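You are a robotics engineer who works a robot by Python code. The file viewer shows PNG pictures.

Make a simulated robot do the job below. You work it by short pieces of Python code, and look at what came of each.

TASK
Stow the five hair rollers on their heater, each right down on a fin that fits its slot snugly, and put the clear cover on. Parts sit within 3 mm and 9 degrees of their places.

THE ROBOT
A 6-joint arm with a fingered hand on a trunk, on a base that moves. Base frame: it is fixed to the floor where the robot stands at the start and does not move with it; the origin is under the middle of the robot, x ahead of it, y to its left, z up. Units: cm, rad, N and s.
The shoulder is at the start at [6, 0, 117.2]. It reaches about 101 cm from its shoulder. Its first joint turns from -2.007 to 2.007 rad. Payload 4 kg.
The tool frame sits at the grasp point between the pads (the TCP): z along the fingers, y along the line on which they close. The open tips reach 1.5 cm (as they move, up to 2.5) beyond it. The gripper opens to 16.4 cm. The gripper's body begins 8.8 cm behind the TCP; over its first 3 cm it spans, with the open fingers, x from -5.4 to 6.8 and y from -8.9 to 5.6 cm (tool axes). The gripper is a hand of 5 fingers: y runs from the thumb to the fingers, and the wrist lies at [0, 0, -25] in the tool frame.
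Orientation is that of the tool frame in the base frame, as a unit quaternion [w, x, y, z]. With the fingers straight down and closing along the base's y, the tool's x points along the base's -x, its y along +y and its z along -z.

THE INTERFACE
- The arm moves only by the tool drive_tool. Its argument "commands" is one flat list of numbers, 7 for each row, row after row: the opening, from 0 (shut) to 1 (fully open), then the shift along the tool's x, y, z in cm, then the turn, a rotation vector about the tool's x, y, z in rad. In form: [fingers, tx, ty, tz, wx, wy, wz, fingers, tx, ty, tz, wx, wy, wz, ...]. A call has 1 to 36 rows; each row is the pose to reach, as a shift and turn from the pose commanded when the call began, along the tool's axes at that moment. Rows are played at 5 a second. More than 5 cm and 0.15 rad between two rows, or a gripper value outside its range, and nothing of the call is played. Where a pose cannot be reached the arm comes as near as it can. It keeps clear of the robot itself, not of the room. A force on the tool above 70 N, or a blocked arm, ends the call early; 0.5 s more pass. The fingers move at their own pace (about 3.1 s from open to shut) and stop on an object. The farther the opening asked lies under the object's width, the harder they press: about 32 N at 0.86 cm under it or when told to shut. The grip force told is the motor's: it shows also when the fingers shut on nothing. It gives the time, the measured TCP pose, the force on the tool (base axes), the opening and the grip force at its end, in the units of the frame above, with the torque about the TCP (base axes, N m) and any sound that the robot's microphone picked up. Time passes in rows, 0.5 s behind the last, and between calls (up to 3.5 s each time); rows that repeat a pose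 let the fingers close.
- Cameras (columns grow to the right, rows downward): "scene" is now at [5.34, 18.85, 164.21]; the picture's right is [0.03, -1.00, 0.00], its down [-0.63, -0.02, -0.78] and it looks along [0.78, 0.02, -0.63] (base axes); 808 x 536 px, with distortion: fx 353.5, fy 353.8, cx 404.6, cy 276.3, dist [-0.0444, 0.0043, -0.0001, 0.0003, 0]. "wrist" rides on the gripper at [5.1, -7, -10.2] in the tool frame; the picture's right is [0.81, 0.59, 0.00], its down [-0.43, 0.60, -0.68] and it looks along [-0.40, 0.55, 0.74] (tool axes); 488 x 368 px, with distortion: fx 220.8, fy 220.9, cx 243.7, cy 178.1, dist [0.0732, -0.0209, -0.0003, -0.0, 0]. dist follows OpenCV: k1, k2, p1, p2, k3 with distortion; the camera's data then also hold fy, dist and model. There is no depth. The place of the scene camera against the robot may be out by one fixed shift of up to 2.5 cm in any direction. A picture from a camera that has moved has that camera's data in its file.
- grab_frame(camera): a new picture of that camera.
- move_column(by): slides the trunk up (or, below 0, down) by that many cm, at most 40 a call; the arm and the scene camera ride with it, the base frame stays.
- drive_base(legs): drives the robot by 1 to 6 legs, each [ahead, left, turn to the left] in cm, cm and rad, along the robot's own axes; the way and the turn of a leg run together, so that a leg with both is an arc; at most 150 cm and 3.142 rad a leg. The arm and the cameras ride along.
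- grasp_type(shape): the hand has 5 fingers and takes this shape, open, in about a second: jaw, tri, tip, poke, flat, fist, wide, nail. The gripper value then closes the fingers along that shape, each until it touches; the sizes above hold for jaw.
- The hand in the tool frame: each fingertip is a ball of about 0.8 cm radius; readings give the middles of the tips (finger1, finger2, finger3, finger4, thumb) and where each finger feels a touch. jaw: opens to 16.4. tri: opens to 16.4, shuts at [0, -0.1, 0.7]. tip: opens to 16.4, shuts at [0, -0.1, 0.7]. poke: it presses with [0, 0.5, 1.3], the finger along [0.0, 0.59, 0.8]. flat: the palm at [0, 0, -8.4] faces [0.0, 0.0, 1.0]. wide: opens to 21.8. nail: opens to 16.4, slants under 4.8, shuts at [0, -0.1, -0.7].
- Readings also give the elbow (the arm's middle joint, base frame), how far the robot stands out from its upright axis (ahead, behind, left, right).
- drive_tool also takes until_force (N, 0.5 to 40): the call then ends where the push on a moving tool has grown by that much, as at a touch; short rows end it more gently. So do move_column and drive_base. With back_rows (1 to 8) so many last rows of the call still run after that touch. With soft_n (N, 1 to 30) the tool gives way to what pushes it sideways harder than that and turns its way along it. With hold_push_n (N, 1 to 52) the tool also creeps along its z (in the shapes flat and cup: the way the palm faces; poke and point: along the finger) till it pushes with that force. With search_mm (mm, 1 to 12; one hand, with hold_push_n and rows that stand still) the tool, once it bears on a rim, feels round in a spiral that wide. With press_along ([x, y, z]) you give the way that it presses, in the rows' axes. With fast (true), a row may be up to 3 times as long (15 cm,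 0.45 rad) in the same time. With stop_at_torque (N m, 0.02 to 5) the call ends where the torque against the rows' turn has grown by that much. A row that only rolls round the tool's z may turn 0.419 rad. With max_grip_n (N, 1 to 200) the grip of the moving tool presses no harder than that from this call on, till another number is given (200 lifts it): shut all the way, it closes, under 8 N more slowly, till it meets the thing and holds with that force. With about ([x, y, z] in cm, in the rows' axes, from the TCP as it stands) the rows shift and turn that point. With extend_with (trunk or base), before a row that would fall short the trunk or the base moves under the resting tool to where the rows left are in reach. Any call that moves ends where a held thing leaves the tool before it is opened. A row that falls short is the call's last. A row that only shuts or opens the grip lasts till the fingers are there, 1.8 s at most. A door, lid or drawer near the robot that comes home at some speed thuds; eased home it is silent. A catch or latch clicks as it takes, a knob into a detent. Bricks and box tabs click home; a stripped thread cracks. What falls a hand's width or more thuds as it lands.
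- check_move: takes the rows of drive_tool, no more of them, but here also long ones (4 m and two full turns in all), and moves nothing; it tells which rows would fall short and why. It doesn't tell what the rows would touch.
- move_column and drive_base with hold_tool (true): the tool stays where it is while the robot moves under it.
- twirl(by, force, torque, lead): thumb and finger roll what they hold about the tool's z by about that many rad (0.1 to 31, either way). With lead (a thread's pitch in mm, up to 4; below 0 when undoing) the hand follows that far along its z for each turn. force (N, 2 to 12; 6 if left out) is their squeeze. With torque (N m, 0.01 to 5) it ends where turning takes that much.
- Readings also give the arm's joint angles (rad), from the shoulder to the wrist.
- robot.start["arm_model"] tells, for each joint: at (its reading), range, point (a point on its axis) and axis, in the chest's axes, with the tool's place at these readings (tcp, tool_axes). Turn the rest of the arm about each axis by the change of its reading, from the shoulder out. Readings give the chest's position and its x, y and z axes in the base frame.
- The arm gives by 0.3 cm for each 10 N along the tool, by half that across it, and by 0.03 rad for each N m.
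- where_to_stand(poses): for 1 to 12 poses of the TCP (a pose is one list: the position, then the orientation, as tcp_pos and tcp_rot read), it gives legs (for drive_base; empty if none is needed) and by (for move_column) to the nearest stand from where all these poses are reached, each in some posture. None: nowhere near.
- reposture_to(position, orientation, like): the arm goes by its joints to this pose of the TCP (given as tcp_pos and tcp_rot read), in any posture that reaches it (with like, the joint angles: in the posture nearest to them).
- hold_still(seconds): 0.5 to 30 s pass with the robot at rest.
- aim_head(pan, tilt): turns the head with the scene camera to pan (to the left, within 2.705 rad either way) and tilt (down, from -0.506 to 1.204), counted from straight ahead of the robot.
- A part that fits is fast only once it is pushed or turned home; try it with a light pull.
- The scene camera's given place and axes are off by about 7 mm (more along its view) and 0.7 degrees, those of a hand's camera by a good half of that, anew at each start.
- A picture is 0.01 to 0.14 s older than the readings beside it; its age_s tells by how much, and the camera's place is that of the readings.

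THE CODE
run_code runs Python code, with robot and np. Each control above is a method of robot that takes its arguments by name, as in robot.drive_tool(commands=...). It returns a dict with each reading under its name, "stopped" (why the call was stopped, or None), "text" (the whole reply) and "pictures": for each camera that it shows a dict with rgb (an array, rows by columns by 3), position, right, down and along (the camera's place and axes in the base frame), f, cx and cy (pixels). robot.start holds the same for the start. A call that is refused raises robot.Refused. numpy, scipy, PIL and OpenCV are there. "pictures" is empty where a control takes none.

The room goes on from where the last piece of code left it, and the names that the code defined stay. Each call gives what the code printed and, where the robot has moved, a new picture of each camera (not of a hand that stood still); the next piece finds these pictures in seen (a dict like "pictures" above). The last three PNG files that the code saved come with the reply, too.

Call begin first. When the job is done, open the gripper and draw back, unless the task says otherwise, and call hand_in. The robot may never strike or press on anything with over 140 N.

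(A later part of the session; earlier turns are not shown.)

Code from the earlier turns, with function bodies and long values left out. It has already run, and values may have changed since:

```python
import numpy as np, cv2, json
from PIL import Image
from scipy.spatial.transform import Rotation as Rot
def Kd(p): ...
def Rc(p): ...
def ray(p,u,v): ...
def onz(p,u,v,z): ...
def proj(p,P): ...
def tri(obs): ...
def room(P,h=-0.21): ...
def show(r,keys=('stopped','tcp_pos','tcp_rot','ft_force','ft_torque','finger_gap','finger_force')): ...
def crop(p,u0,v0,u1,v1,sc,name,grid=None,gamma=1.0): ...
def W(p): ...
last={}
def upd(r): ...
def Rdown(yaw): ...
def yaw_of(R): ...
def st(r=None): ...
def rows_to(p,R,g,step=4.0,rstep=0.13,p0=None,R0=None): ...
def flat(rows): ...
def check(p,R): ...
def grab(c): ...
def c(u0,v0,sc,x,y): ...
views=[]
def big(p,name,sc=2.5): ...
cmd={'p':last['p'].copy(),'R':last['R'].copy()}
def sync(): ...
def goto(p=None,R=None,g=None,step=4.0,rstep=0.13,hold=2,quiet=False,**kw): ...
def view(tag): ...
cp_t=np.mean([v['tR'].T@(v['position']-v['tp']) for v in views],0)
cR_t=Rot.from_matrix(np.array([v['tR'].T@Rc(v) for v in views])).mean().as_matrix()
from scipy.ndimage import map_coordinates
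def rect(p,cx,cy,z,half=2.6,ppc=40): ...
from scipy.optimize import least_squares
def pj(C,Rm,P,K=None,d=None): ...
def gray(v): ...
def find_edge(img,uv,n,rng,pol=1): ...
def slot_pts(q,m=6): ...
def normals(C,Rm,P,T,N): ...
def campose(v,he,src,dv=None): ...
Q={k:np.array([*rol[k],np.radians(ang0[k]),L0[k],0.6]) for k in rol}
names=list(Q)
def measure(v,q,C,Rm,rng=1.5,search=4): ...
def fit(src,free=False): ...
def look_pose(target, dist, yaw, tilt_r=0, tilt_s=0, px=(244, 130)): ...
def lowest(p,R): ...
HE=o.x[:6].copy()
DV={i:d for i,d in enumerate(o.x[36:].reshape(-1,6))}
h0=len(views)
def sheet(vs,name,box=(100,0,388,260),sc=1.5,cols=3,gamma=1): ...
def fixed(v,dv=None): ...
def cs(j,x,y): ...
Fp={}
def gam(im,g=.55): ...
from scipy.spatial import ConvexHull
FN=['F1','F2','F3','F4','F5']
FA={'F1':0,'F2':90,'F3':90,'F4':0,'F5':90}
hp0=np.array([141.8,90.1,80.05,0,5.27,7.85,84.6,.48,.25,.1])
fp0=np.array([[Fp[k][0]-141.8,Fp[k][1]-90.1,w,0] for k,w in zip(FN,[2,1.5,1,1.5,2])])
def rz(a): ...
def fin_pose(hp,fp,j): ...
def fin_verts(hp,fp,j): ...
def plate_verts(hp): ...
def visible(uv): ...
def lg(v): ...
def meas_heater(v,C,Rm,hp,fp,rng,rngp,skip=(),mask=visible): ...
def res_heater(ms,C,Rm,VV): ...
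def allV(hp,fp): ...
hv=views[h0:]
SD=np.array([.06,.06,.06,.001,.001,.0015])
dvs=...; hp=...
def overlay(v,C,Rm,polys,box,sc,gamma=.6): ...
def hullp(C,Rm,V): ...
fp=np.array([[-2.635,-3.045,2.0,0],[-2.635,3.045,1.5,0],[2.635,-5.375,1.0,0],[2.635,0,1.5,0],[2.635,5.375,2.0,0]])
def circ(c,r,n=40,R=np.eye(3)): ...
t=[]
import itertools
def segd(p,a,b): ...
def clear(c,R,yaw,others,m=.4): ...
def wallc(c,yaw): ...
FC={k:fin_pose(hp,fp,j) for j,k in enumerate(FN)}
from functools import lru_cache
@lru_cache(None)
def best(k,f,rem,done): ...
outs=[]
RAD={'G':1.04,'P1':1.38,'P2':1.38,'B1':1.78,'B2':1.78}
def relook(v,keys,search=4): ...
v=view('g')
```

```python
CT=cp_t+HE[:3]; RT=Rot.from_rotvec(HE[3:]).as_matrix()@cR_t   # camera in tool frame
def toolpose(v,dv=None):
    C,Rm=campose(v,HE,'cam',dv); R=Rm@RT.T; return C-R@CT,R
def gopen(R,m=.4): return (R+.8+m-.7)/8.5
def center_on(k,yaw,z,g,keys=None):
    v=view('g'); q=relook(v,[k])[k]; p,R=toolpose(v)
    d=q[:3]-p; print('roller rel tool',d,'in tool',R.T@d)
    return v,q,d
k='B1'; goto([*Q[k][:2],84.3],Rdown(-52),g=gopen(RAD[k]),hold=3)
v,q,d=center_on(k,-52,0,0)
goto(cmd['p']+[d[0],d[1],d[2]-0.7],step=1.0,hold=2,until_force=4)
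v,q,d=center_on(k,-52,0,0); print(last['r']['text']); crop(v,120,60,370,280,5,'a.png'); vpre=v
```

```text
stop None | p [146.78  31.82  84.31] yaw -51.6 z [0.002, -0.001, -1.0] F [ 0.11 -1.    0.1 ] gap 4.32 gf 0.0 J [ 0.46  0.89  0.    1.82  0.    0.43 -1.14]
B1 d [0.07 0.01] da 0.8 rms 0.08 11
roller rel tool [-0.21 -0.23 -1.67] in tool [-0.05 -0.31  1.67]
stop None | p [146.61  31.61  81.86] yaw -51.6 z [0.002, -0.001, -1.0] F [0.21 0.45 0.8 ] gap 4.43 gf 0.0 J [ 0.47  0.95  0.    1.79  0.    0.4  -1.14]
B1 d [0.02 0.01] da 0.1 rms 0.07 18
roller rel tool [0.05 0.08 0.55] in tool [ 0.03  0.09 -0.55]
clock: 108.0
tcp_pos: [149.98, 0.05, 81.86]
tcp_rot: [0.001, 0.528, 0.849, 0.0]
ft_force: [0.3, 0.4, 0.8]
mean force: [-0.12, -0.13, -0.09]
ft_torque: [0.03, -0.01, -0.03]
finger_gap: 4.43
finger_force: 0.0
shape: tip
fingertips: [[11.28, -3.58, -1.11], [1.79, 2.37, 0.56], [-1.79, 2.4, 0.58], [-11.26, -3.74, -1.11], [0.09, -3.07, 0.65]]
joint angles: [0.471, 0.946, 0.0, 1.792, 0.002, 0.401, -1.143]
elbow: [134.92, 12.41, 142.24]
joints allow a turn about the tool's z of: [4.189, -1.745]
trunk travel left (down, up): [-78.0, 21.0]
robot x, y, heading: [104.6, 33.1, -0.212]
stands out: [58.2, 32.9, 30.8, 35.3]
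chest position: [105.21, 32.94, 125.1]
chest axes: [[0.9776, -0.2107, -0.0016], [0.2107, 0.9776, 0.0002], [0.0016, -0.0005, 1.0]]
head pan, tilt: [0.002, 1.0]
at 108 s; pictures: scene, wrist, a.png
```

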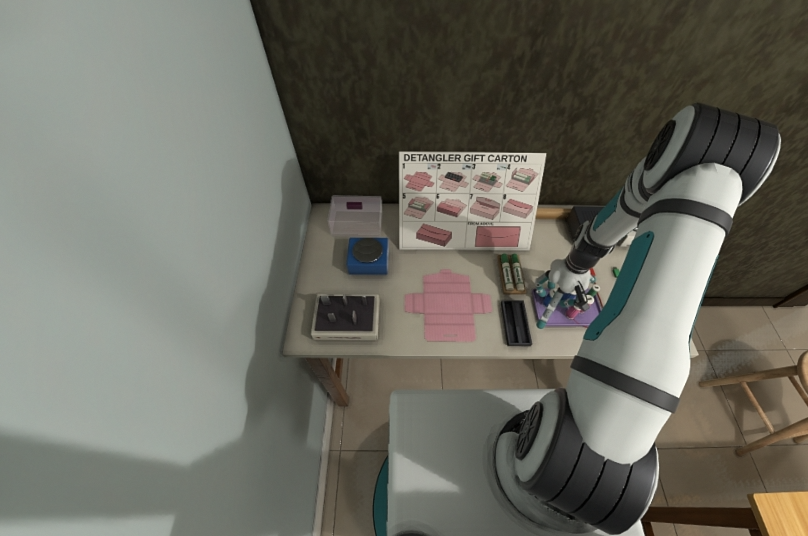

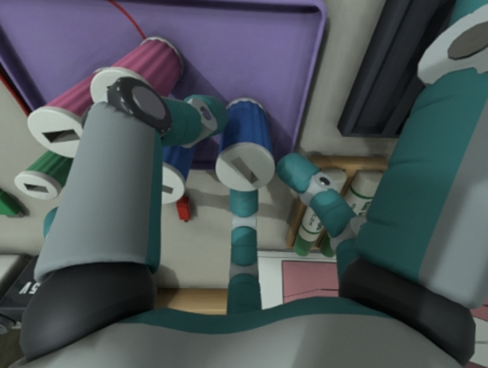

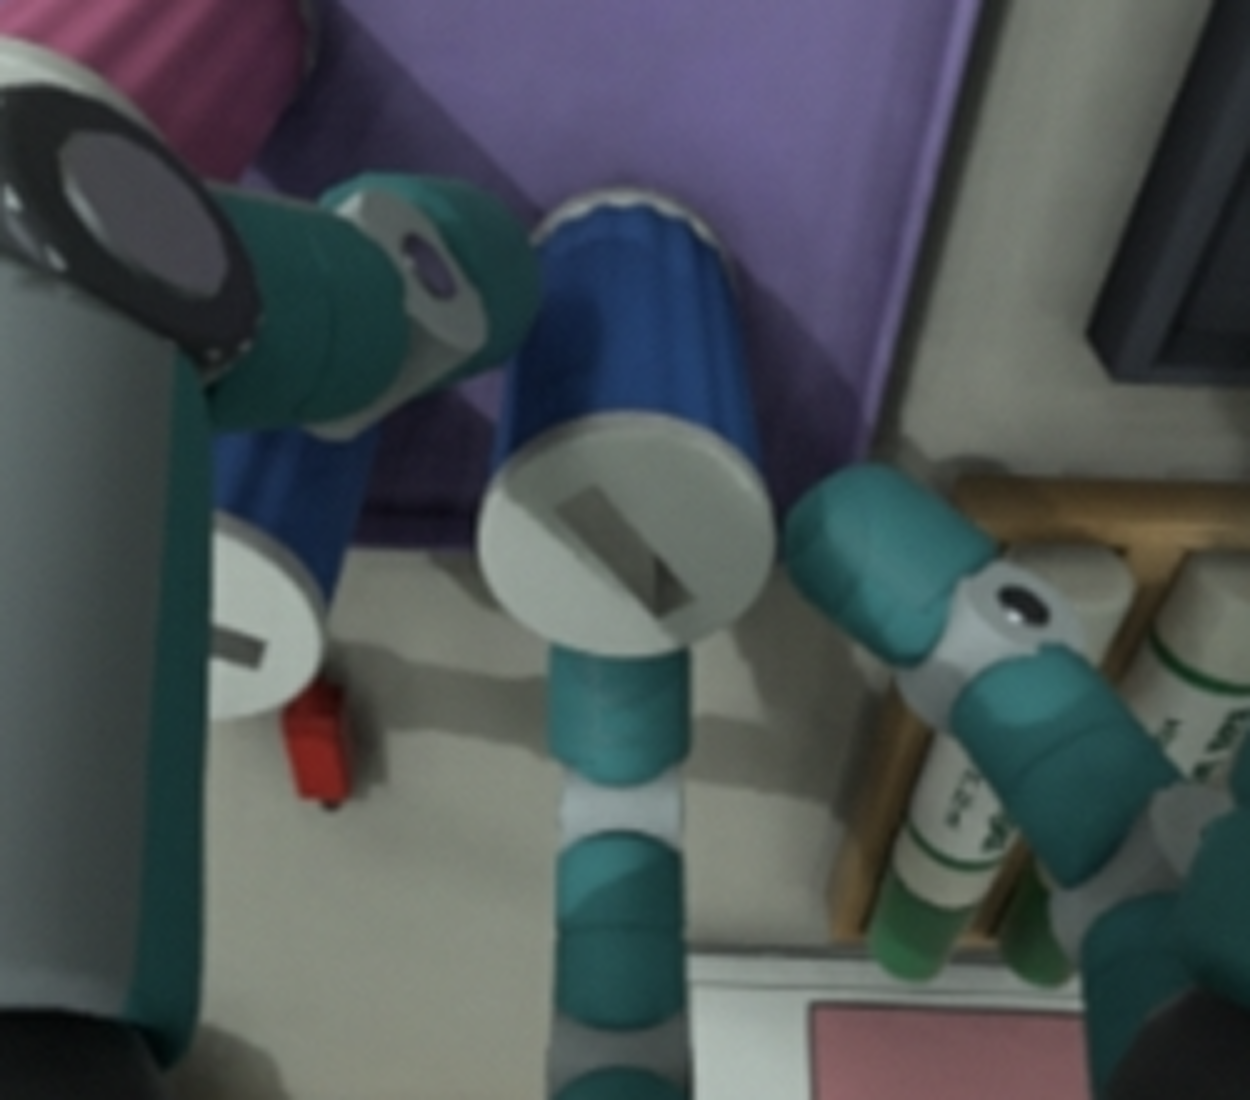

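```python
goto(cmd['p']+[.03,.04,-.1],hold=1,quiet=True)
vpre=view('g')
r=goto(g=0.0,hold=6,max_grip_n=7); print(r['text'])
v=view('g'); relook(v,[k]); 
Image.fromarray(np.hstack([crop(x,180,70,320,220,5,None) for x in (vpre,v)])).save('a.png')
```

```text
stop None | p [146.69  31.55  81.69] yaw -51.6 z [0.002, -0.001, -1.0] F [0.03 0.31 0.  ] gap 3.0 gf 7.1 J [ 0.47  0.95  0.    1.79  0.    0.4  -1.14]
clock: 111.1
tcp_pos: [150.05, -0.02, 81.69]
tcp_rot: [0.001, 0.528, 0.849, 0.0]
ft_force: [0.1, 0.3, 0.0]
mean force: [-0.12, -0.02, 0.12]
ft_torque: [-0.02, -0.01, 0.0]
finger_gap: 3.0
finger_force: 7.1
shape: tip
fingertips: [[9.01, -2.83, 0.5], [1.38, 2.04, 0.62], [-1.35, 1.89, 0.66], [-8.83, -2.85, 0.49], [0.03, -2.15, 0.61]]
touch: [-, [1.02, 1.46, 0.58], [-0.96, 1.44, 0.64], -, [0.07, -1.62, 0.69]]
joint angles: [0.471, 0.949, 0.0, 1.789, 0.002, 0.4, -1.143]
elbow: [134.67, 12.34, 142.51]
joints allow a turn about the tool's z of: [4.189, -1.745]
trunk travel left (down, up): [-78.0, 21.0]
robot x, y, heading: [104.6, 33.1, -0.212]
stands out: [57.8, 32.9, 30.8, 32.9]
chest position: [105.22, 32.93, 125.1]
chest axes: [[0.9776, -0.2107, -0.0017], [0.2107, 0.9776, 0.0002], [0.0016, -0.0005, 1.0]]
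head pan, tilt: [0.002, 1.0]
B1 d [ 0.28 -0.01] da -1.2 rms 0.14 18
at 111 s; pictures: scene, wrist, a.png
```

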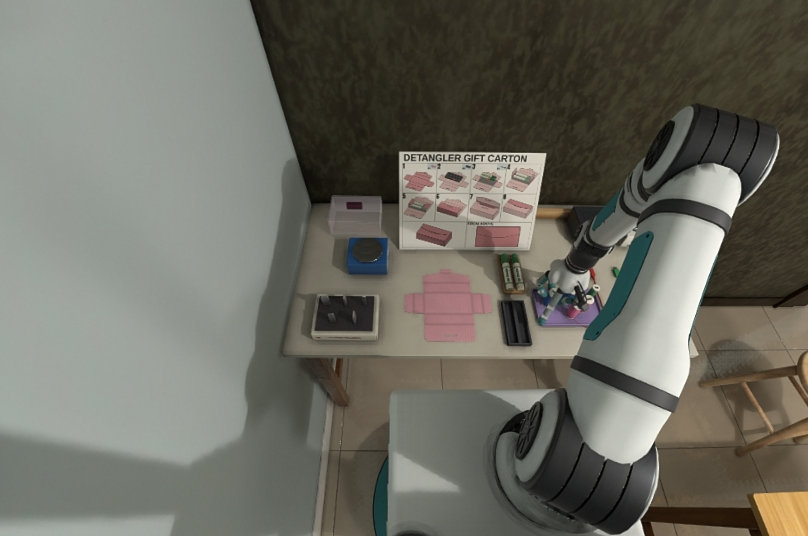

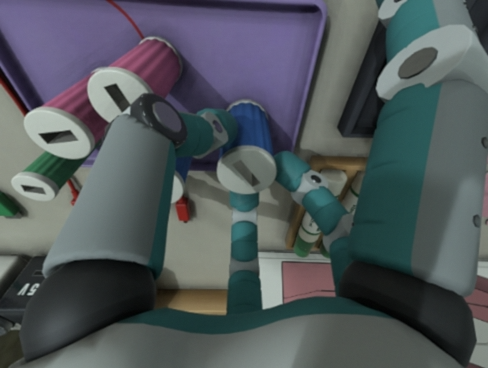

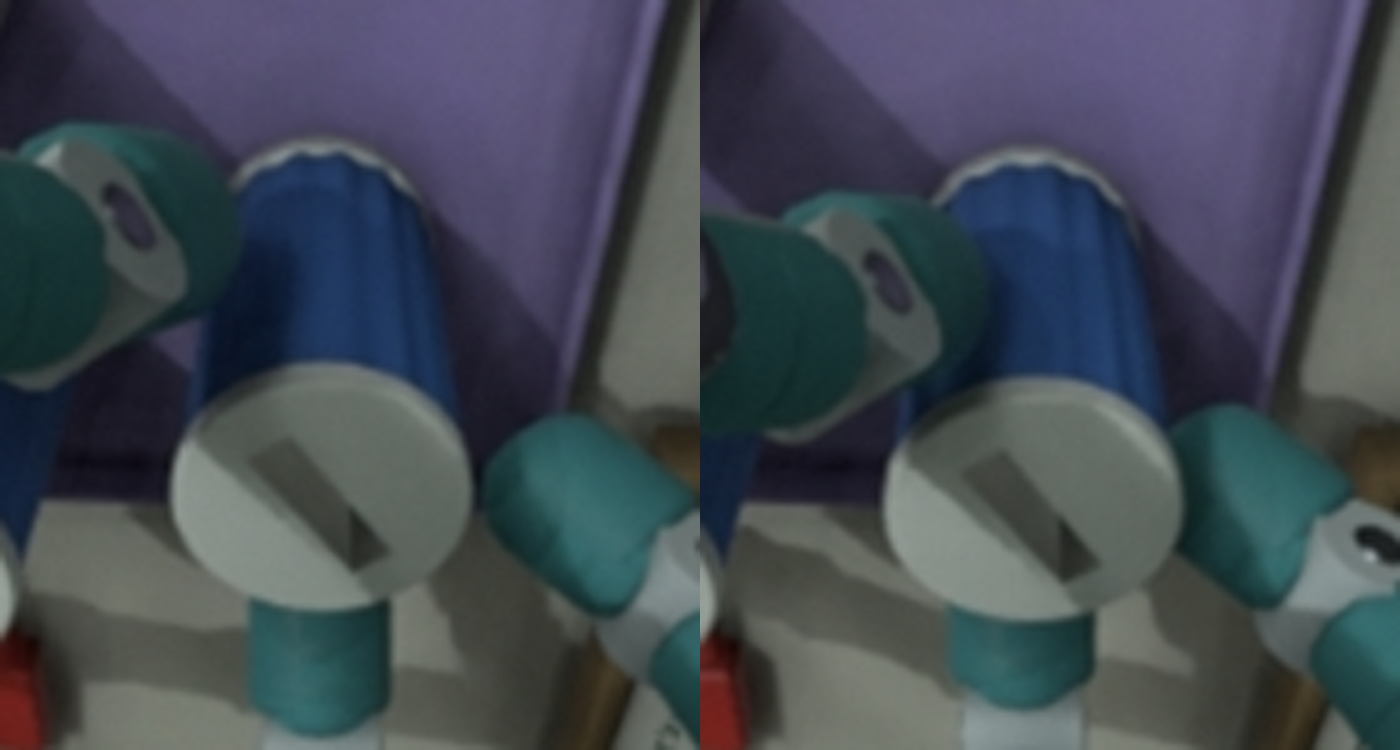

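```python
r=goto(g=0.0,hold=3,max_grip_n=16); print(r['fingertips'],r.get('touch'))
v1=view('g')
r=goto(cmd['p']+[0,0,2],step=.7,hold=1)
r=goto(cmd['p']+[0,0,12],step=3,hold=1)
r=goto([142,72,95],Rdown(-20),hold=3); print(r['fingertips'],r.get('touch'))
v2=view('g')
Image.fromarray(np.hstack([crop(x,180,70,320,220,4,None) for x in (v,v1,v2)])).save('a.png')
```

```text
stop None | p [146.69  31.55  81.69] yaw -51.6 z [0.002, -0.001, -1.0] F [ 0.31 -0.03  0.4 ] gap 3.0 gf 16.1 J [ 0.47  0.95  0.    1.79  0.    0.4  -1.14]
[[8.87, -2.84, 0.52], [1.42, 1.86, 0.57], [-1.35, 1.9, 0.67], [-8.94, -2.87, 0.53], [0.03, -2.15, 0.61]] [None, [1.0, 1.47, 0.57], [-1.01, 1.52, 0.6], None, [0.09, -1.53, 0.59]]
stop None | p [146.66  31.63  83.75] yaw -51.6 z [0.002, -0.001, -1.0] F [ 0.62 -0.48 -0.3 ] gap 2.98 gf 16.1 J [ 0.47  0.9   0.    1.82  0.    0.42 -1.14]
stop None | p [146.66  31.59  96.01] yaw -51.6 z [0.002, -0.001, -1.0] F [ 0.99 -0.81 -0.5 ] gap 2.98 gf 15.7 J [ 0.47  0.62  0.    1.9   0.    0.62 -1.14]
stop None | p [141.87  71.8   94.68] yaw -20.0 z [0.004, -0.0, -1.0] F [ 0.56  0.73 -0.5 ] gap 2.98 gf 15.8 J [-0.41  0.53  0.    2.12 -0.    0.48 -0.81]
[[8.87, -2.84, 0.52], [1.22, 2.02, 0.58], [-1.35, 1.9, 0.67], [-8.84, -2.87, 0.51], [0.03, -2.15, 0.61]] [None, [1.06, 1.53, 0.58], [-1.0, 1.5, 0.67], None, [0.18, -1.64, 0.62]]
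at 118 s; pictures: scene, wrist, a.png
```

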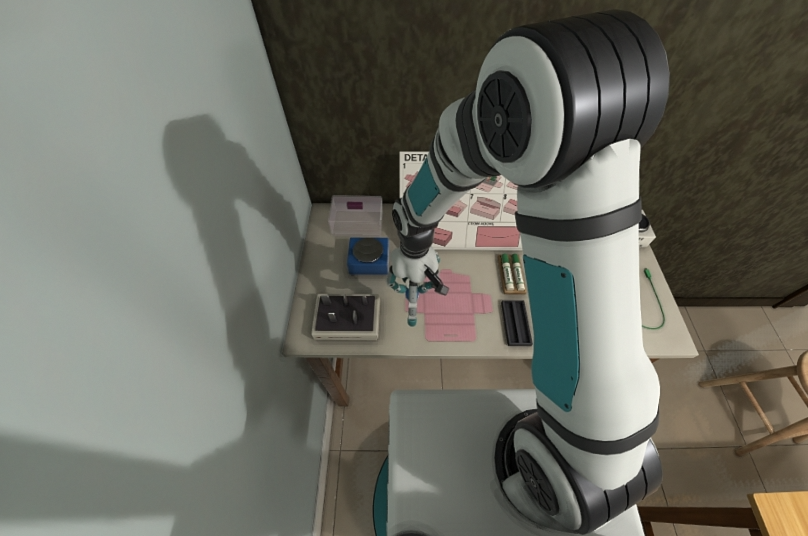

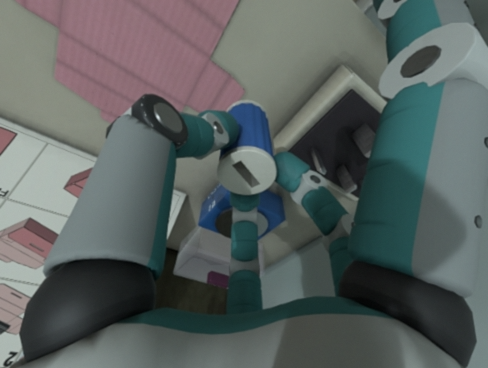

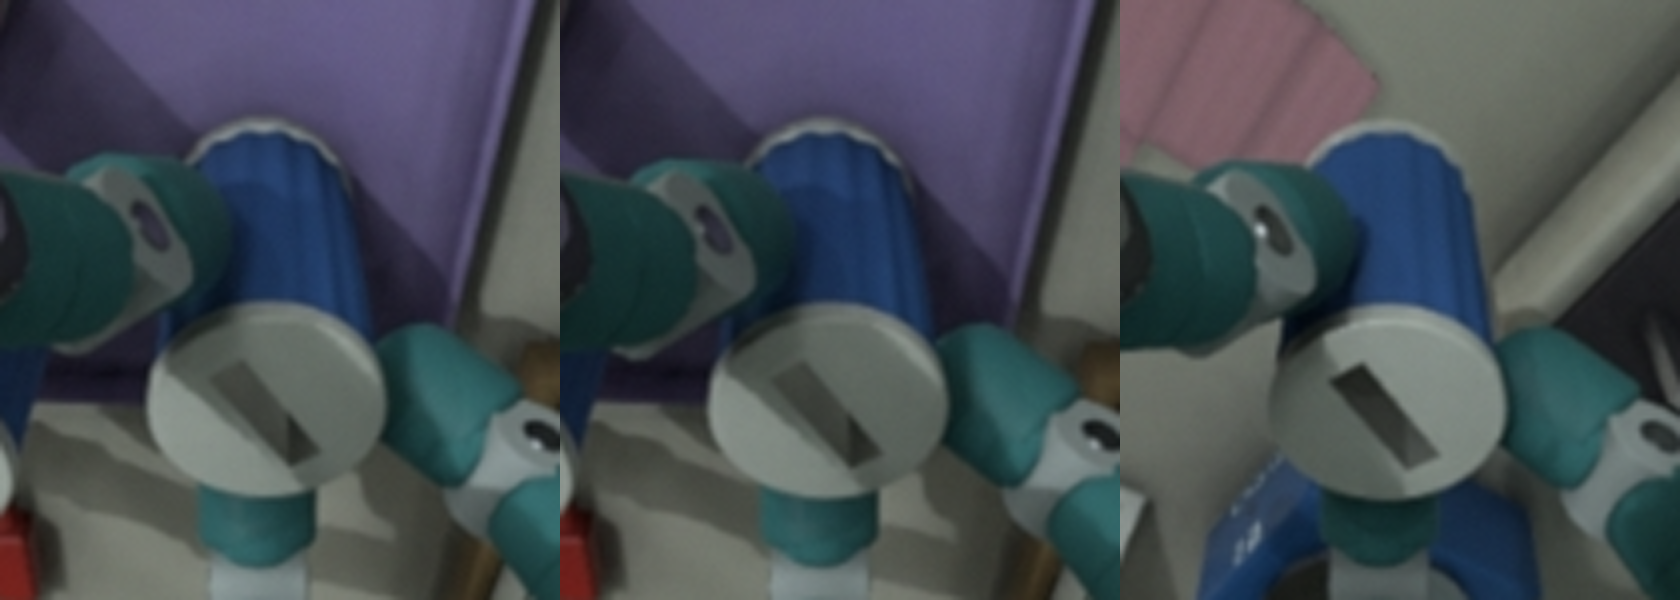

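```python
def chroma(v,k):
    key='ch'+k[0]
    if key not in v:
        r,g,b=v['rgb'].astype(float).transpose(2,0,1)
        v[key]={'B':b-(r+g)/2,'P':r-g,'G':g-(r+b)/2}[k[0]]
    return v[key]
def minch(v):
    if 'mn' not in v: v['mn']=v['rgb'].astype(float).min(2)
    return v['mn']
def teal(v):
    if 'teal' not in v:
        r,g,b=cv2.GaussianBlur(v['rgb'],(3,3),0).astype(float).transpose(2,0,1)
        m=((g-r)>.3*g)&((g-r)>10)&(b>.8*g)&(b<1.2*g); m=cv2.morphologyEx(m.astype(np.uint8),cv2.MORPH_OPEN,np.ones((4,4),np.uint8))
        v['teal']=cv2.dilate(m,np.ones((5,5),np.uint8))
    return v['teal']
# shape: Rtop, h1, Rbot, Rside, Rbody_bottom
SH={k[0]:np.array([RAD[k],.3,RAD[k],RAD[k]-.03,RAD[k]-.05]) for k in RAD}
LEN=6.0
def model_pts(feat,sh,slot):
    kind,a=feat
    if kind=='slot': return slot_pts([0,0,0,0,*slot],8)
    if kind in('top','cap','bot','bb'):
        r,z={'top':(sh[0],0),'cap':(sh[0],-sh[1]),'bot':(sh[2],-LEN),'bb':(sh[4],-LEN+.3)}[kind]
        N=np.c_[np.cos(a),np.sin(a),0*a]; return N*r+[0,0,z],np.c_[-np.sin(a),np.cos(a),0*a],N
    if kind=='side':
        ang,zs=a; N=np.tile([np.cos(ang),np.sin(ang),0],(len(zs),1)); return N*sh[3]+np.c_[0*zs,0*zs,zs],np.tile([0,0,1.],(len(zs),1)),N
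def meas_roller(v,k,C,Rm,c,R,rng):
    sh=SH[k[0]]; slot=Q[k][4:6]; cl_=R.T@(C-c); a0=np.arctan2(cl_[1],cl_[0]); D=np.hypot(*cl_[:2]); at=np.arccos(min(1,sh[3]/D))
    zs=np.linspace(-5.3,-1.0,14); rad=np.radians
    feats=[(('slot',None),gray(v),1,5),(('top',a0+rad(np.linspace(90,270,36))),minch(v),-1,10),(('cap',a0+rad(np.linspace(-55,55,16))),minch(v),-1,10),
           (('bot',a0+rad(np.linspace(-55,55,16))),minch(v),-1,8),(('bb',a0+rad(np.linspace(-55,55,22))),minch(v),1,8),
           (('side',(a0+at,zs)),chroma(v,k),-1,4),(('side',(a0-at,zs)),chroma(v,k),-1,4)]
    out=[]
    for f,img,pol,th in feats:
        P,T,N=model_pts(f,sh,slot); uv,n=normals(C,Rm,c+P@R.T,T@R.T,N@R.T)
        e,g,ok=find_edge(img,uv,n,rng,pol); ok&=(g>th)&(uv.min(1)>3)
        if f[0] not in('slot','top'):
            ij=np.clip(np.round(uv).astype(int),0,[487,367]); ok&=teal(v)[ij[:,1],ij[:,0]]==0
        out.append((f,e,n,ok))
    return out
def res_roller(ms,k,C,Rm,c,R,sh=None,split=False):
    sh=SH[k[0]] if sh is None else sh
    o=[((pj(C,Rm,c+model_pts(f,sh,Q[k][4:6])[0]@R.T)-e)*n).sum(1)[ok] for f,e,n,ok in ms]
    return o if split else np.concatenate(o)
for K_ in 'BPG':
    for it in range(2):
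        data=[]
        for i in list(range(2,18)):
            v_=views[i]; C,Rm=campose(v_,HE,'cam',DV[i])
            for kk in names:
                if kk[0]!=K_: continue
                if np.hypot(*(C-Q[kk][:3])[:2])<6: continue
                data.append((meas_roller(v_,kk,C,Rm,Q[kk][:3],rz(Q[kk][3]),1.2 if it==0 else .9),kk,C,Rm,Q[kk][:3],rz(Q[kk][3])))
        o=least_squares(lambda x:np.concatenate([res_roller(*d_,sh=x) for d_ in data]),SH[K_],loss='cauchy',f_scale=.3); SH[K_]=o.x
    print(K_,np.round(o.x,3).tolist(),np.std(o.fun),[round(float(np.std(np.concatenate([res_roller(*d_,split=True)[j] for d_ in data]))),2) for j in range(7)])
FL=np.diag([1.,-1,-1])
def fit_inhand(v,k,c0,R0,zprior,zs=.04,pic=None,coarse=True):
    c,R=c0.copy(),R0.copy()
    if coarse:   # shift search on the slot
        P,T,N=model_pts(('slot',None),None,Q[k][4:6]); img=gray(v); b_=(-1,)
        for dx in np.arange(-.45,.46,.05):
            for dy in np.arange(-.45,.46,.05):
                for da in np.radians([-8,-4,0,4,8]):
                    Rr=R@rz(da); A=pj(CT,RT,c+[dx,dy,0]+(P+N*.05)@Rr.T); B=pj(CT,RT,c+[dx,dy,0]+(P-N*.05)@Rr.T)
                    sc=np.sqrt(np.clip(map_coordinates(img,[A[:,1],A[:,0]],order=1)-map_coordinates(img,[B[:,1],B[:,0]],order=1),0,None)).sum()
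                    if sc>b_[0]: b_=(sc,dx,dy,da)
        c=c+[b_[1],b_[2],0]; R=R@rz(b_[3])
    for rng in (3,2,1.3,1.0):
        ms=meas_roller(v,k,CT,RT,c,R,rng)
        def un(x): return c+x[:3],Rot.from_rotvec(x[3:]).as_matrix()@R
        o=least_squares(lambda x:np.r_[res_roller(ms,k,CT,RT,*un(x)),np.tile((c[2]+x[2]-zprior)/zs*.1,9)],np.zeros(6),loss='cauchy',f_scale=.35); c,R=un(o.x)
    b=c-LEN*R[:,2]
    print('top',np.round(c,3).tolist(),'bottom',np.round(b,3).tolist(),'tilt deg',np.degrees(-R[:2,2]),'slot %.1f'%np.degrees(np.arctan2(R[1,0],R[0,0])),'rms %.2f'%np.std(o.fun),[int(m[3].sum()) for m in ms],[round(float(np.median(x)),2) if len(x) else None for x in res_roller(ms,k,CT,RT,c,R,split=True)])
    if pic is not None:
        box=(190,75,300,210); sc=5; im=crop(v,*box,sc,None,gamma=.8).copy()
        for f,e,n,ok in ms:
            for u in pj(CT,RT,c+model_pts(f,SH[k[0]],Q[k][4:6])[0]@R.T)[ok]: cv2.circle(im,tuple(np.round(((u-box[:2]+.5)*sc-.5)*16).astype(int).tolist()),24,(255,255,0),-1,cv2.LINE_AA,4)
        pic.append(im)
    return c,R
def in_tool(v,q):
    p,R=toolpose(v); return R.T@(q[:3]-p),R.T@rz(q[3])
k='B1'; c0,R0=in_tool(vpre,Q[k]); print(c0,R0[:,2]); pics=[]
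for vv in (vpre,v,v1,v2): c,R=fit_inhand(vv,k,c0,R0,c0[2],pic=pics)
for vv in (vpre,v,v1,v2): fit_inhand(vv,k,c0,R0,c0[2],zs=5)
Image.fromarray(np.hstack([pics[0],pics[2],pics[3]])).save('a.png')
```

```text
B [1.692, 0.403, 1.766, 1.645, 1.635] 0.24648126909827392 [0.14, 0.18, 0.21, 0.29, 0.33, 0.41, 0.34]
P [1.346, 0.389, 1.384, 1.304, 1.268] 0.23441067107659447 [0.13, 0.17, 0.23, 0.28, 0.24, 0.34, 0.37]
G [1.025, 0.428, 1.081, 0.992, 0.972] 0.23478412859313938 [0.13, 0.22, 0.23, 0.27, 0.22, 0.29, 0.29]
[ 0.18  0.05 -0.61] [-0.  0. -1.]
top [0.063, -0.051, -0.74] bottom [0.07, -0.053, 5.26] tilt deg [ 0.07 -0.03] slot 91.5 rms 0.29 [22, 33, 16, 6, 19, 2, 12] [-0.1, 0.01, 0.0, 0.46, -0.15, -0.81, -0.29]
top [0.091, 0.134, -0.803] bottom [0.091, 0.104, 5.197] tilt deg [-0.   -0.28] slot 92.4 rms 0.27 [22, 31, 15, 6, 20, 3, 12] [-0.19, -0.0, -0.01, 0.15, -0.01, -0.51, -0.05]
top [0.112, 0.143, -0.841] bottom [0.111, 0.115, 5.159] tilt deg [-0.01 -0.26] slot 92.2 rms 0.29 [22, 31, 15, 9, 21, 3, 13] [-0.1, 0.01, 0.01, 0.14, 0.05, -0.59, -0.27]
top [0.078, 0.144, -0.856] bottom [0.116, 0.121, 5.144] tilt deg [ 0.36 -0.22] slot 92.7 rms 0.26 [22, 30, 14, 14, 21, 3, 12] [-0.01, 0.0, -0.09, 0.15, -0.29, 0.1, -0.03]
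top [0.067, -0.057, -0.749] bottom [0.073, -0.058, 5.251] tilt deg [ 0.06 -0.02] slot 91.6 rms 0.28 [22, 33, 16, 6, 19, 2, 12] [-0.1, 0.08, -0.0, 0.5, -0.15, -0.75, -0.25]
top [0.094, 0.131, -0.807] bottom [0.092, 0.101, 5.193] tilt deg [-0.01 -0.29] slot 92.5 rms 0.24 [22, 31, 15, 6, 20, 3, 12] [-0.19, 0.08, -0.01, 0.21, 0.0, -0.52, -0.07]
top [0.117, 0.137, -0.851] bottom [0.116, 0.112, 5.149] tilt deg [-0.01 -0.24] slot 92.3 rms 0.25 [22, 31, 15, 9, 21, 3, 13] [-0.09, 0.01, 0.08, 0.17, 0.05, -0.52, -0.27]
top [0.082, 0.139, -0.864] bottom [0.117, 0.117, 5.136] tilt deg [ 0.33 -0.21] slot 92.6 rms 0.21 [22, 30, 14, 14, 21, 3, 12] [-0.01, 0.01, -0.09, 0.19, -0.21, 0.1, -0.0]
at 118 s; pictures: a.png
```

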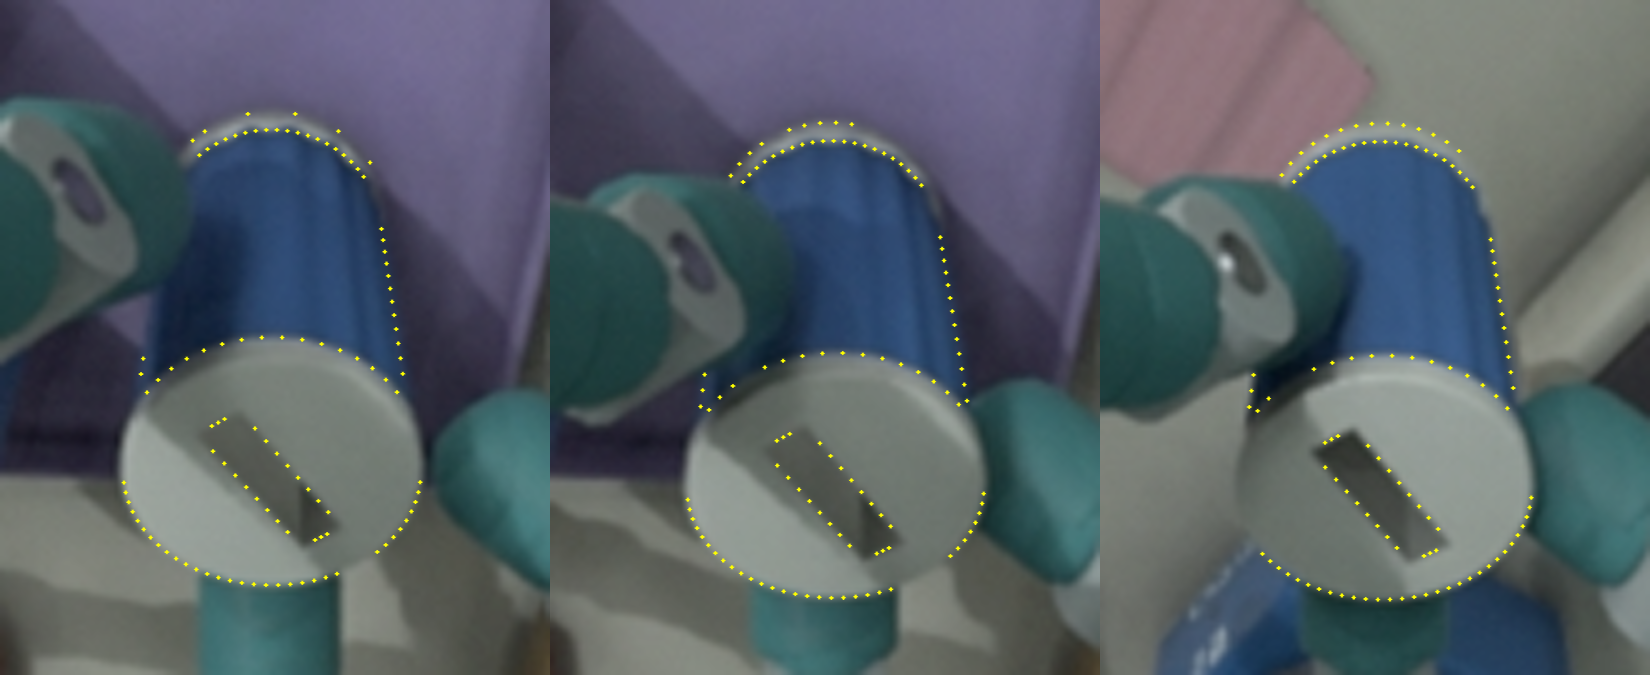

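```python
HM=np.zeros((368,488),np.uint8)
for poly in ([(0,0),(135,0),(135,85),(190,95),(245,100),(250,150),(185,185),(165,200),(160,368),(0,368)],[(488,0),(372,0),(365,110),(345,170),(290,140),(268,160),(275,200),(330,270),(335,368),(488,368)],[(220,180),(268,180),(268,368),(220,368)],[(0,285),(488,285),(488,368),(0,368)]):
    cv2.fillPoly(HM,[np.array(poly,np.int32)],1)
placed={}   # fin -> roller
def occl(v,C,Rm,held=None,hp_=None):
    m=HM|teal(v); m=m.copy(); L=[]
    if held is not None:
        k,c,R=held; L.append(pj(CT,RT,np.vstack([circ(c,RAD[k],24,R),circ(c-LEN*R[:,2],RAD[k],24,R)])))
    for f,kk in placed.items():
        fc,_=fin_pose(hp if hp_ is None else hp_,fp,FN.index(f)); L.append(pj(C,Rm,np.vstack([circ([*fc[:2],hp[2]],RAD[kk],24),circ([*fc[:2],hp[2]+LEN],RAD[kk],24)])))
    m2=np.zeros_like(m)
    for U in L: cv2.fillConvexPoly(m2,cv2.convexHull(np.round(U).astype(np.int32)),1)
    m|=cv2.dilate(m2,np.ones((7,7),np.uint8))
    def f(uv):
        ij=np.round(uv).astype(int); ins=(ij[:,0]>3)&(ij[:,0]<484)&(ij[:,1]>3)&(ij[:,1]<364); ij=np.clip(ij,0,[487,367])
        return ins&(m[ij[:,1],ij[:,0]]==0)
    return f
def loc_heater(v,held=None,pic=None):
    dv=np.zeros(6); sk=[FN.index(f) for f in placed]
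    for rg,rp in [(0,4),(0,2),(1.2,1.3),(1,1)]:
        C,Rm=campose(v,HE,'cam',dv); mk=occl(v,C,Rm,held)
        ms=meas_heater(v,C,Rm,hp,fp,max(rg,.5),rp,skip=range(5) if rg==0 else sk,mask=mk); VV=allV(hp,fp)
        ms=[m+() for m in ms]; wts=np.concatenate([np.full(len(m[3]),1. if m[0]<0 else .5) for m in ms])
        o=least_squares(lambda d:np.r_[res_heater(ms,*campose(v,HE,'cam',d),VV)*wts,d/[.3,.3,.06,.001,.001,.004]*.3],dv,loss='soft_l1',f_scale=.3,x_scale=[.1,.1,.1,.002,.002,.002]); dv=o.x
    cov=np.linalg.inv(o.jac.T@o.jac)*.3**2
    print('heater dv',np.round(dv*[1,1,1,57.3,57.3,57.3],3).tolist(),'sd',np.round(np.sqrt(np.diag(cov))[:3],3).tolist(),'rms %.2f'%np.std(o.fun),'edges',[(m[1],len(m[3])) for m in ms if m[0]<0],'fin pts',sum(len(m[3]) for m in ms if m[0]>=0))
    if pic is not None:
        C,Rm=campose(v,HE,'cam',dv); box=(120,0,380,260); sc=4
        im=overlay(v,C,Rm,[hullp(C,Rm,V) for j,V in enumerate(VV[:5]) if j not in sk]+[VV[5]],box,sc)
        for m in ms:
            for u in m[4]: cv2.circle(im,tuple(np.round(((u-box[:2]+.5)*sc-.5)*16).astype(int).tolist()),24,(0,255,255),-1,cv2.LINE_AA,4)
        pic.append(im)
    return dv
def place_pose(f,c,R,h,yaw_near):
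    fc,fa=fin_pose(hp,fp,FN.index(f))
    Rt=min([rz(fa+s_)@R.T for s_ in (0,np.pi)],key=lambda M:abs((yaw_of(M)-yaw_near+180)%360-180))
    return fc+[0,0,h]-Rt@(c-LEN*R[:,2]),Rt
IH={}
def align(k,f,h,move=True,show=True):
    v=view('p'); pics=[]
    c,R=fit_inhand(v,k,*IH[k],IH[k][0][2],zs=.1,coarse=False,pic=pics); IH[k]=(c,R)
    dv=loc_heater(v,(k,c,R),pics); p,Rt=toolpose(v,dv)
    fc,fa=fin_pose(hp,fp,FN.index(f)); b=p+Rt@(c-LEN*R[:,2]); Rw=Rt@R
    print('bottom - fin tip',np.round(b-fc,3).tolist(),'tilt',np.degrees(Rw[:2,2]),'twist %.2f'%((np.degrees(np.arctan2(Rw[1,0],Rw[0,0])-fa)+90)%180-90),'| true-cmd',p-cmd['p'])
    if show:
        a=np.zeros((pics[1].shape[0],pics[0].shape[1],3),np.uint8); a[:pics[0].shape[0]]=pics[0]; Image.fromarray(np.hstack([pics[1],a])).save('a.png')
    if move:
        pd,Rd=place_pose(f,c,R,h,yaw_of(Rt))
        goto(cmd['p']+pd-p,Rd@Rt.T@cmd['R'],step=1.0,hold=3,until_force=4)
    return b-fc
IH['B1']=fit_inhand(v2,'B1',c0,R0,-.85,zs=.1)
p,R=place_pose('F5',*IH['B1'],2.0,0); print(p,yaw_of(R))
goto(p+[0,0,3],R); goto(p,R,step=1.5,hold=3)
align('B1','F5',.6,move=False)
```

```text
top [0.081, 0.139, -0.864] bottom [0.117, 0.117, 5.136] tilt deg [ 0.34 -0.2 ] slot 92.6 rms 0.21 [22, 30, 14, 14, 21, 3, 12] [-0.01, 0.01, -0.06, 0.19, -0.21, 0.1, -0.0]
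[144.6   95.3   91.89] 2.2730343628147898
stop None | p [144.62  95.14  94.76] yaw 2.2 z [0.014, 0.004, -1.0] F [-0.36  0.74 -0.4 ] gap 3.04 gf 15.9 J [-0.76  0.81  0.    1.58 -0.01  0.74 -0.84]
stop None | p [144.6   95.28  91.79] yaw 2.1 z [0.013, 0.006, -1.0] F [-0.11 -0.43 -0.8 ] gap 3.04 gf 16.0 J [-0.76  0.86  0.    1.57 -0.01  0.7  -0.84]
top [0.074, 0.124, -0.867] bottom [0.126, 0.111, 5.133] tilt deg [ 0.49 -0.12] slot 93.2 rms 0.19 [22, 33, 14, 15, 20, 2, 12] [-0.05, 0.01, -0.09, 0.1, -0.1, -0.04, -0.05]
heater dv [0.067, -0.273, 0.02, 0.011, 0.096, 0.053] sd [0.026, 0.022, 0.025] rms 0.18 edges [(0, 14), (1, 7), (3, 13)] fin pts 19
bottom - fin tip [0.224, -0.328, 1.956] tilt [-0.03 -0.12] twist -0.71 | true-cmd [ 0.22 -0.33 -0.05]
at 121 s; pictures: scene, wrist, a.png
```

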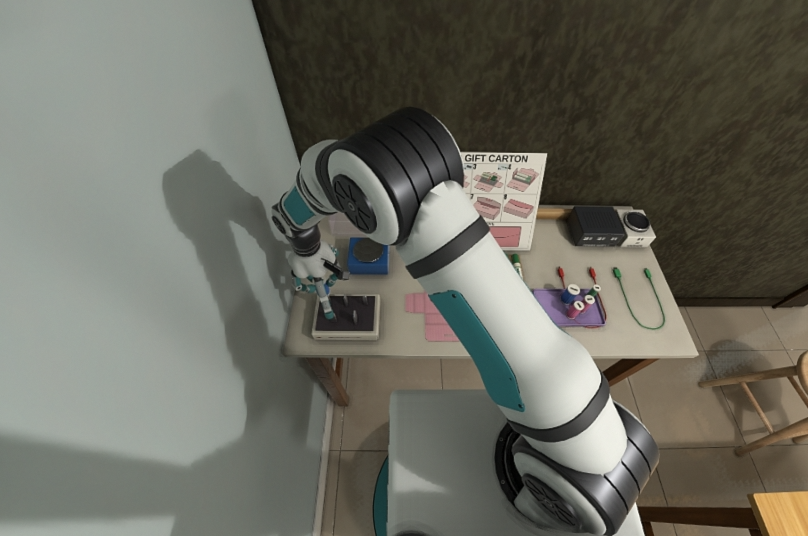

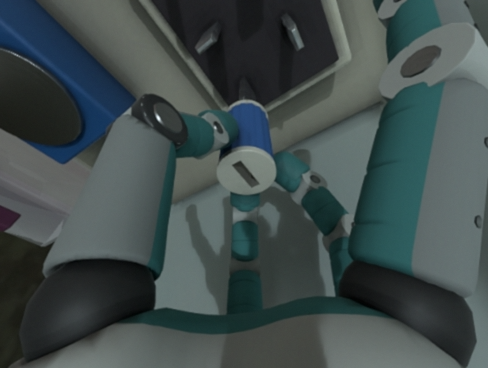

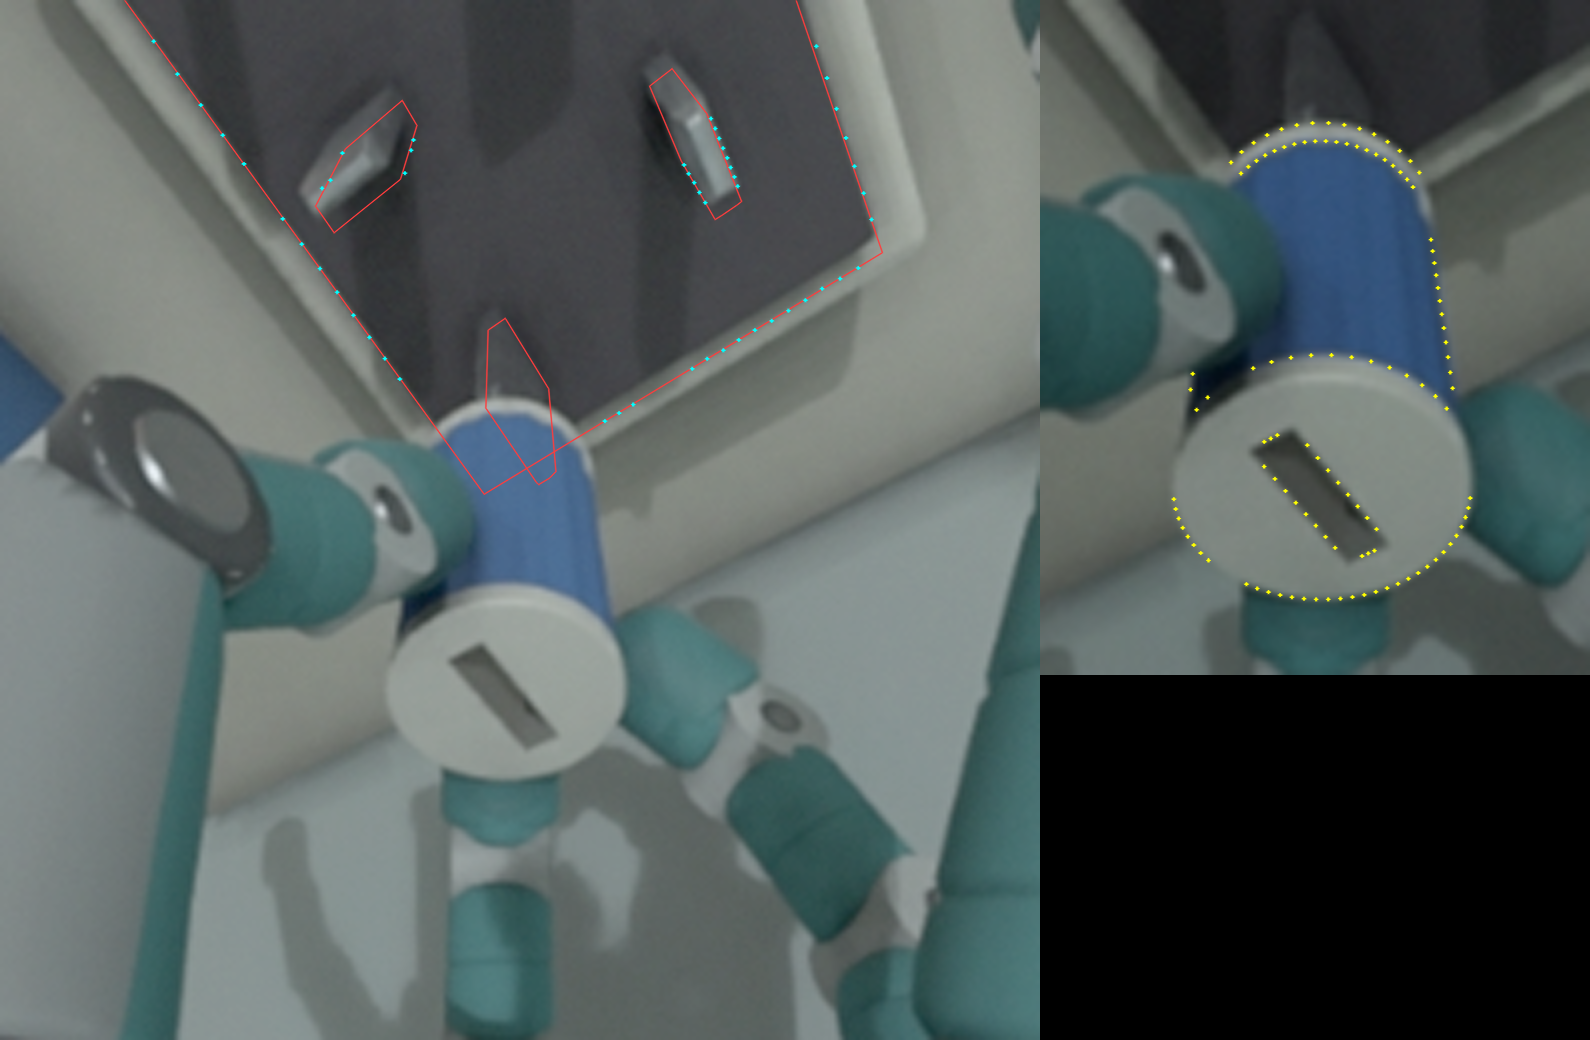

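```python
def coarse_heater(v,held,rng=.8):
    C,Rm=campose(v,HE,'cam'); V=plate_verts(hp); cen=V.mean(0); P=[];N=[]
    for i in range(4):
        t=np.linspace(.03,.97,40); a,b=V[i],V[(i+1)%4]; P.append(a+t[:,None]*(b-a)); n=(a+b)/2-cen; N.append(np.tile(n/np.linalg.norm(n),(40,1)))
    P=np.vstack(P);N=np.vstack(N); mk=occl(v,C,Rm,held); ok=mk(pj(C,Rm,P+N*.4))&mk(pj(C,Rm,P-N*.4)); P,N=P[ok],N[ok]
    L=np.log(gray(v)+5); b_=(-1e9,)
    for dx in np.arange(-rng,rng+.01,.05):
        for dy in np.arange(-rng,rng+.01,.05):
            A=pj(C+[dx,dy,0],Rm,P+N*.12);B=pj(C+[dx,dy,0],Rm,P-N*.12)
            sc=(map_coordinates(L,[A[:,1],A[:,0]],order=1,mode='nearest')-map_coordinates(L,[B[:,1],B[:,0]],order=1,mode='nearest')).sum()
            if sc>b_[0]: b_=(sc,dx,dy)
    return np.array([b_[1],b_[2],0,0,0,0.])
def loc_heater(v,held=None,pic=None):
    dv=coarse_heater(v,held); print('coarse',dv[:2]); sk=[FN.index(f) for f in placed]
    for rg,rp in [(0,1.5),(1.3,1.2),(1,1)]:
        C,Rm=campose(v,HE,'cam',dv); mk=occl(v,C,Rm,held)
        ms=meas_heater(v,C,Rm,hp,fp,max(rg,.5),rp,skip=range(5) if rg==0 else sk,mask=mk); VV=allV(hp,fp)
        wts=np.concatenate([np.full(len(m[3]),1. if m[0]<0 else .6) for m in ms])
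        o=least_squares(lambda d:np.r_[res_heater(ms,*campose(v,HE,'cam',d),VV)*wts,d/[.3,.3,.06,.001,.001,.004]*.3],dv,loss='soft_l1',f_scale=.3,x_scale=[.1,.1,.1,.002,.002,.002]); dv=o.x
    cov=np.linalg.inv(o.jac.T@o.jac)*.3**2
    print('heater dv',np.round(dv*[1,1,1,57.3,57.3,57.3],3).tolist(),'sd',np.round(np.sqrt(np.diag(cov))[:3],3).tolist(),'rms %.2f'%np.std(o.fun),'edges',[(m[1],len(m[3])) for m in ms if m[0]<0],'fin pts',sum(len(m[3]) for m in ms if m[0]>=0))
    if pic is not None:
        C,Rm=campose(v,HE,'cam',dv); box=(120,0,380,260); sc=4
        im=overlay(v,C,Rm,[hullp(C,Rm,V) for j,V in enumerate(VV[:5]) if j not in sk]+[VV[5]],box,sc)
        for m in ms:
            for u in m[4]: cv2.circle(im,tuple(np.round(((u-box[:2]+.5)*sc-.5)*16).astype(int).tolist()),24,(0,255,255),-1,cv2.LINE_AA,4)
        pic.append(im)
    return dv
align('B1','F5',.6,move=False)
```

```text
top [0.069, 0.132, -0.856] bottom [0.126, 0.118, 5.143] tilt deg [ 0.54 -0.13] slot 93.2 rms 0.19 [22, 33, 13, 15, 20, 2, 12] [-0.1, 0.0, -0.1, 0.09, -0.11, -0.0, -0.1]
coarse [0.05 0.1 ]
heater dv [0.071, 0.075, 0.016, 0.018, 0.106, 0.099] sd [0.024, 0.015, 0.02] rms 0.22 edges [(0, 16), (1, 7), (3, 14)] fin pts 40
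bottom - fin tip [0.228, 0.028, 1.943] tilt [ 0.02 -0.11] twist -0.70 | true-cmd [ 0.22  0.02 -0.05]
at 121 s; pictures: a.png
```

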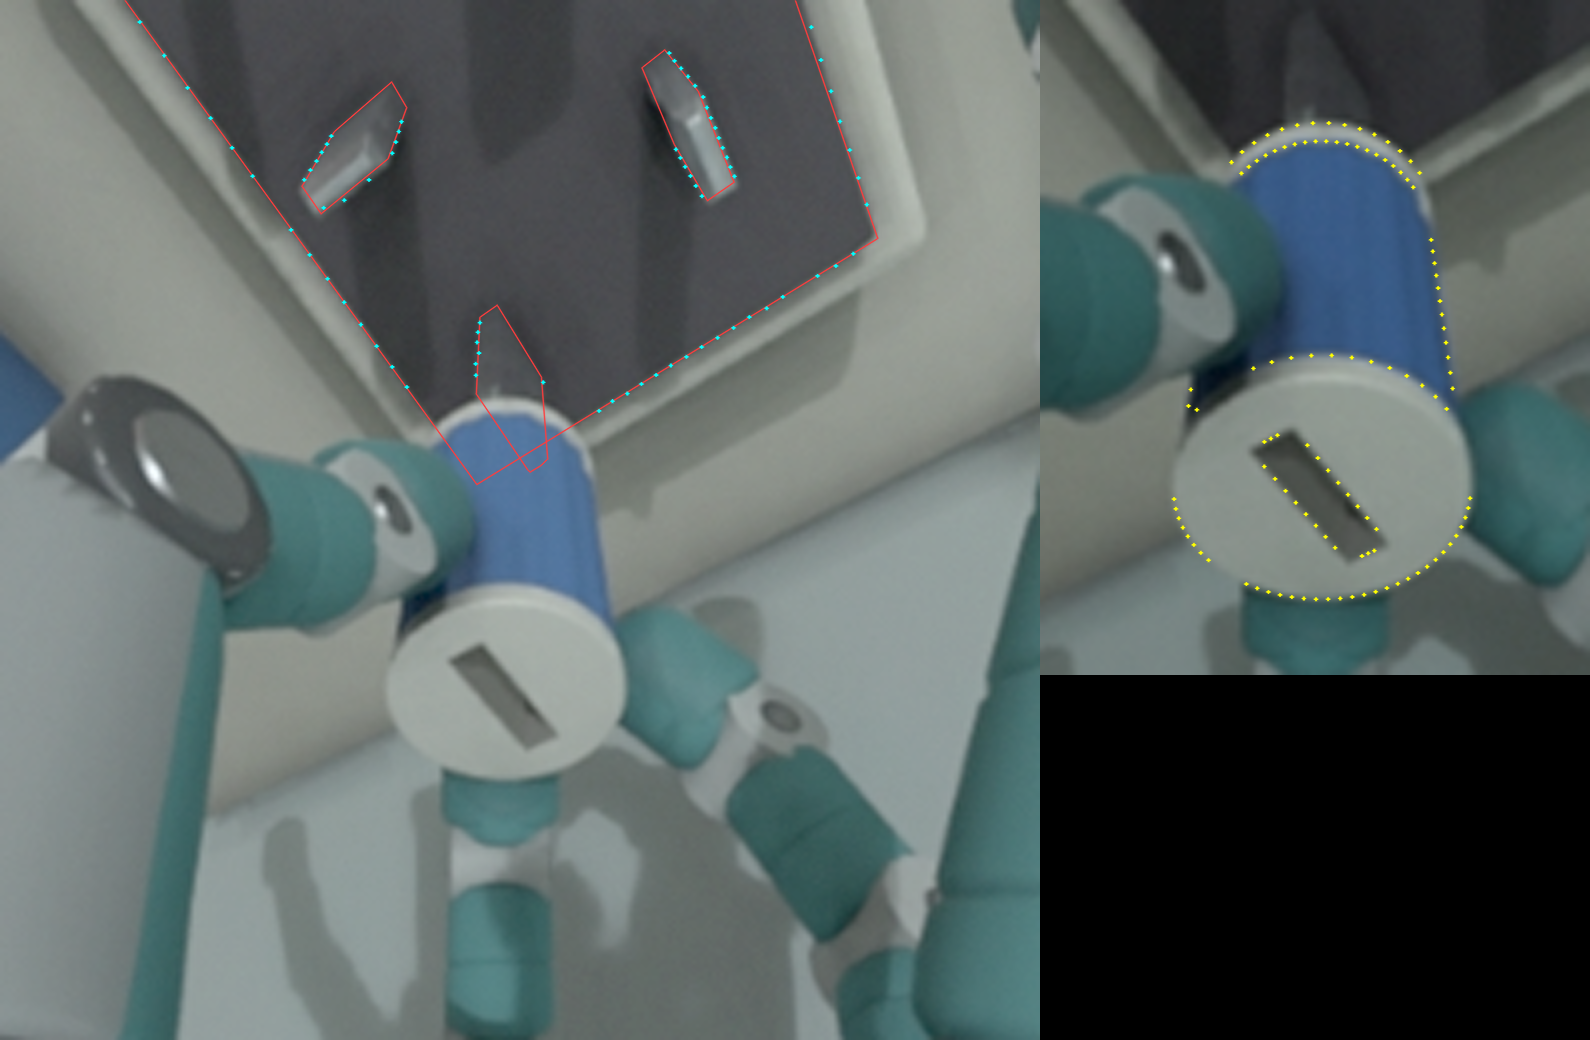

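```python
align('B1','F5',.5,show=False)
e=align('B1','F5',.4,move=False)
```

```text
top [0.07, 0.129, -0.861] bottom [0.132, 0.117, 5.139] tilt deg [ 0.59 -0.11] slot 93.1 rms 0.20 [22, 33, 13, 15, 21, 2, 12] [-0.1, 0.09, -0.11, 0.18, -0.11, -0.16, -0.1]
coarse [0.05 0.1 ]
heater dv [0.068, 0.043, 0.023, 0.11, 0.086, 0.092] sd [0.022, 0.027, 0.021] rms 0.23 edges [(0, 16), (1, 7), (3, 13)] fin pts 44
bottom - fin tip [0.22, 0.003, 1.954] tilt [ 0.05 -0.23] twist -0.54 | true-cmd [ 0.22 -0.01 -0.04]
stop None | p [144.4   95.23  90.32] yaw 3.0 z [0.008, 0.003, -1.0] F [-0.22 -0.87 -0.3 ] gap 3.04 gf 16.2 J [-0.76  0.89  0.    1.56 -0.01  0.68 -0.86]
top [0.072, 0.129, -0.861] bottom [0.128, 0.117, 5.139] tilt deg [ 0.54 -0.12] slot 93.1 rms 0.20 [22, 36, 14, 16, 20, 3, 12] [-0.1, 0.0, -0.1, 0.11, -0.06, -0.09, -0.11]
coarse [ 0.05 -0.1 ]
heater dv [0.103, -0.039, -0.083, 0.104, 0.154, 0.124] sd [0.022, 0.022, 0.02] rms 0.25 edges [(0, 14), (1, 8), (3, 12)] fin pts 47
bottom - fin tip [0.004, 0.029, 0.49] tilt [ 0.21 -0.17] twist 0.42 | true-cmd [ 0.24  0.01 -0.05]
at 122 s; pictures: scene, wrist, a.png
```

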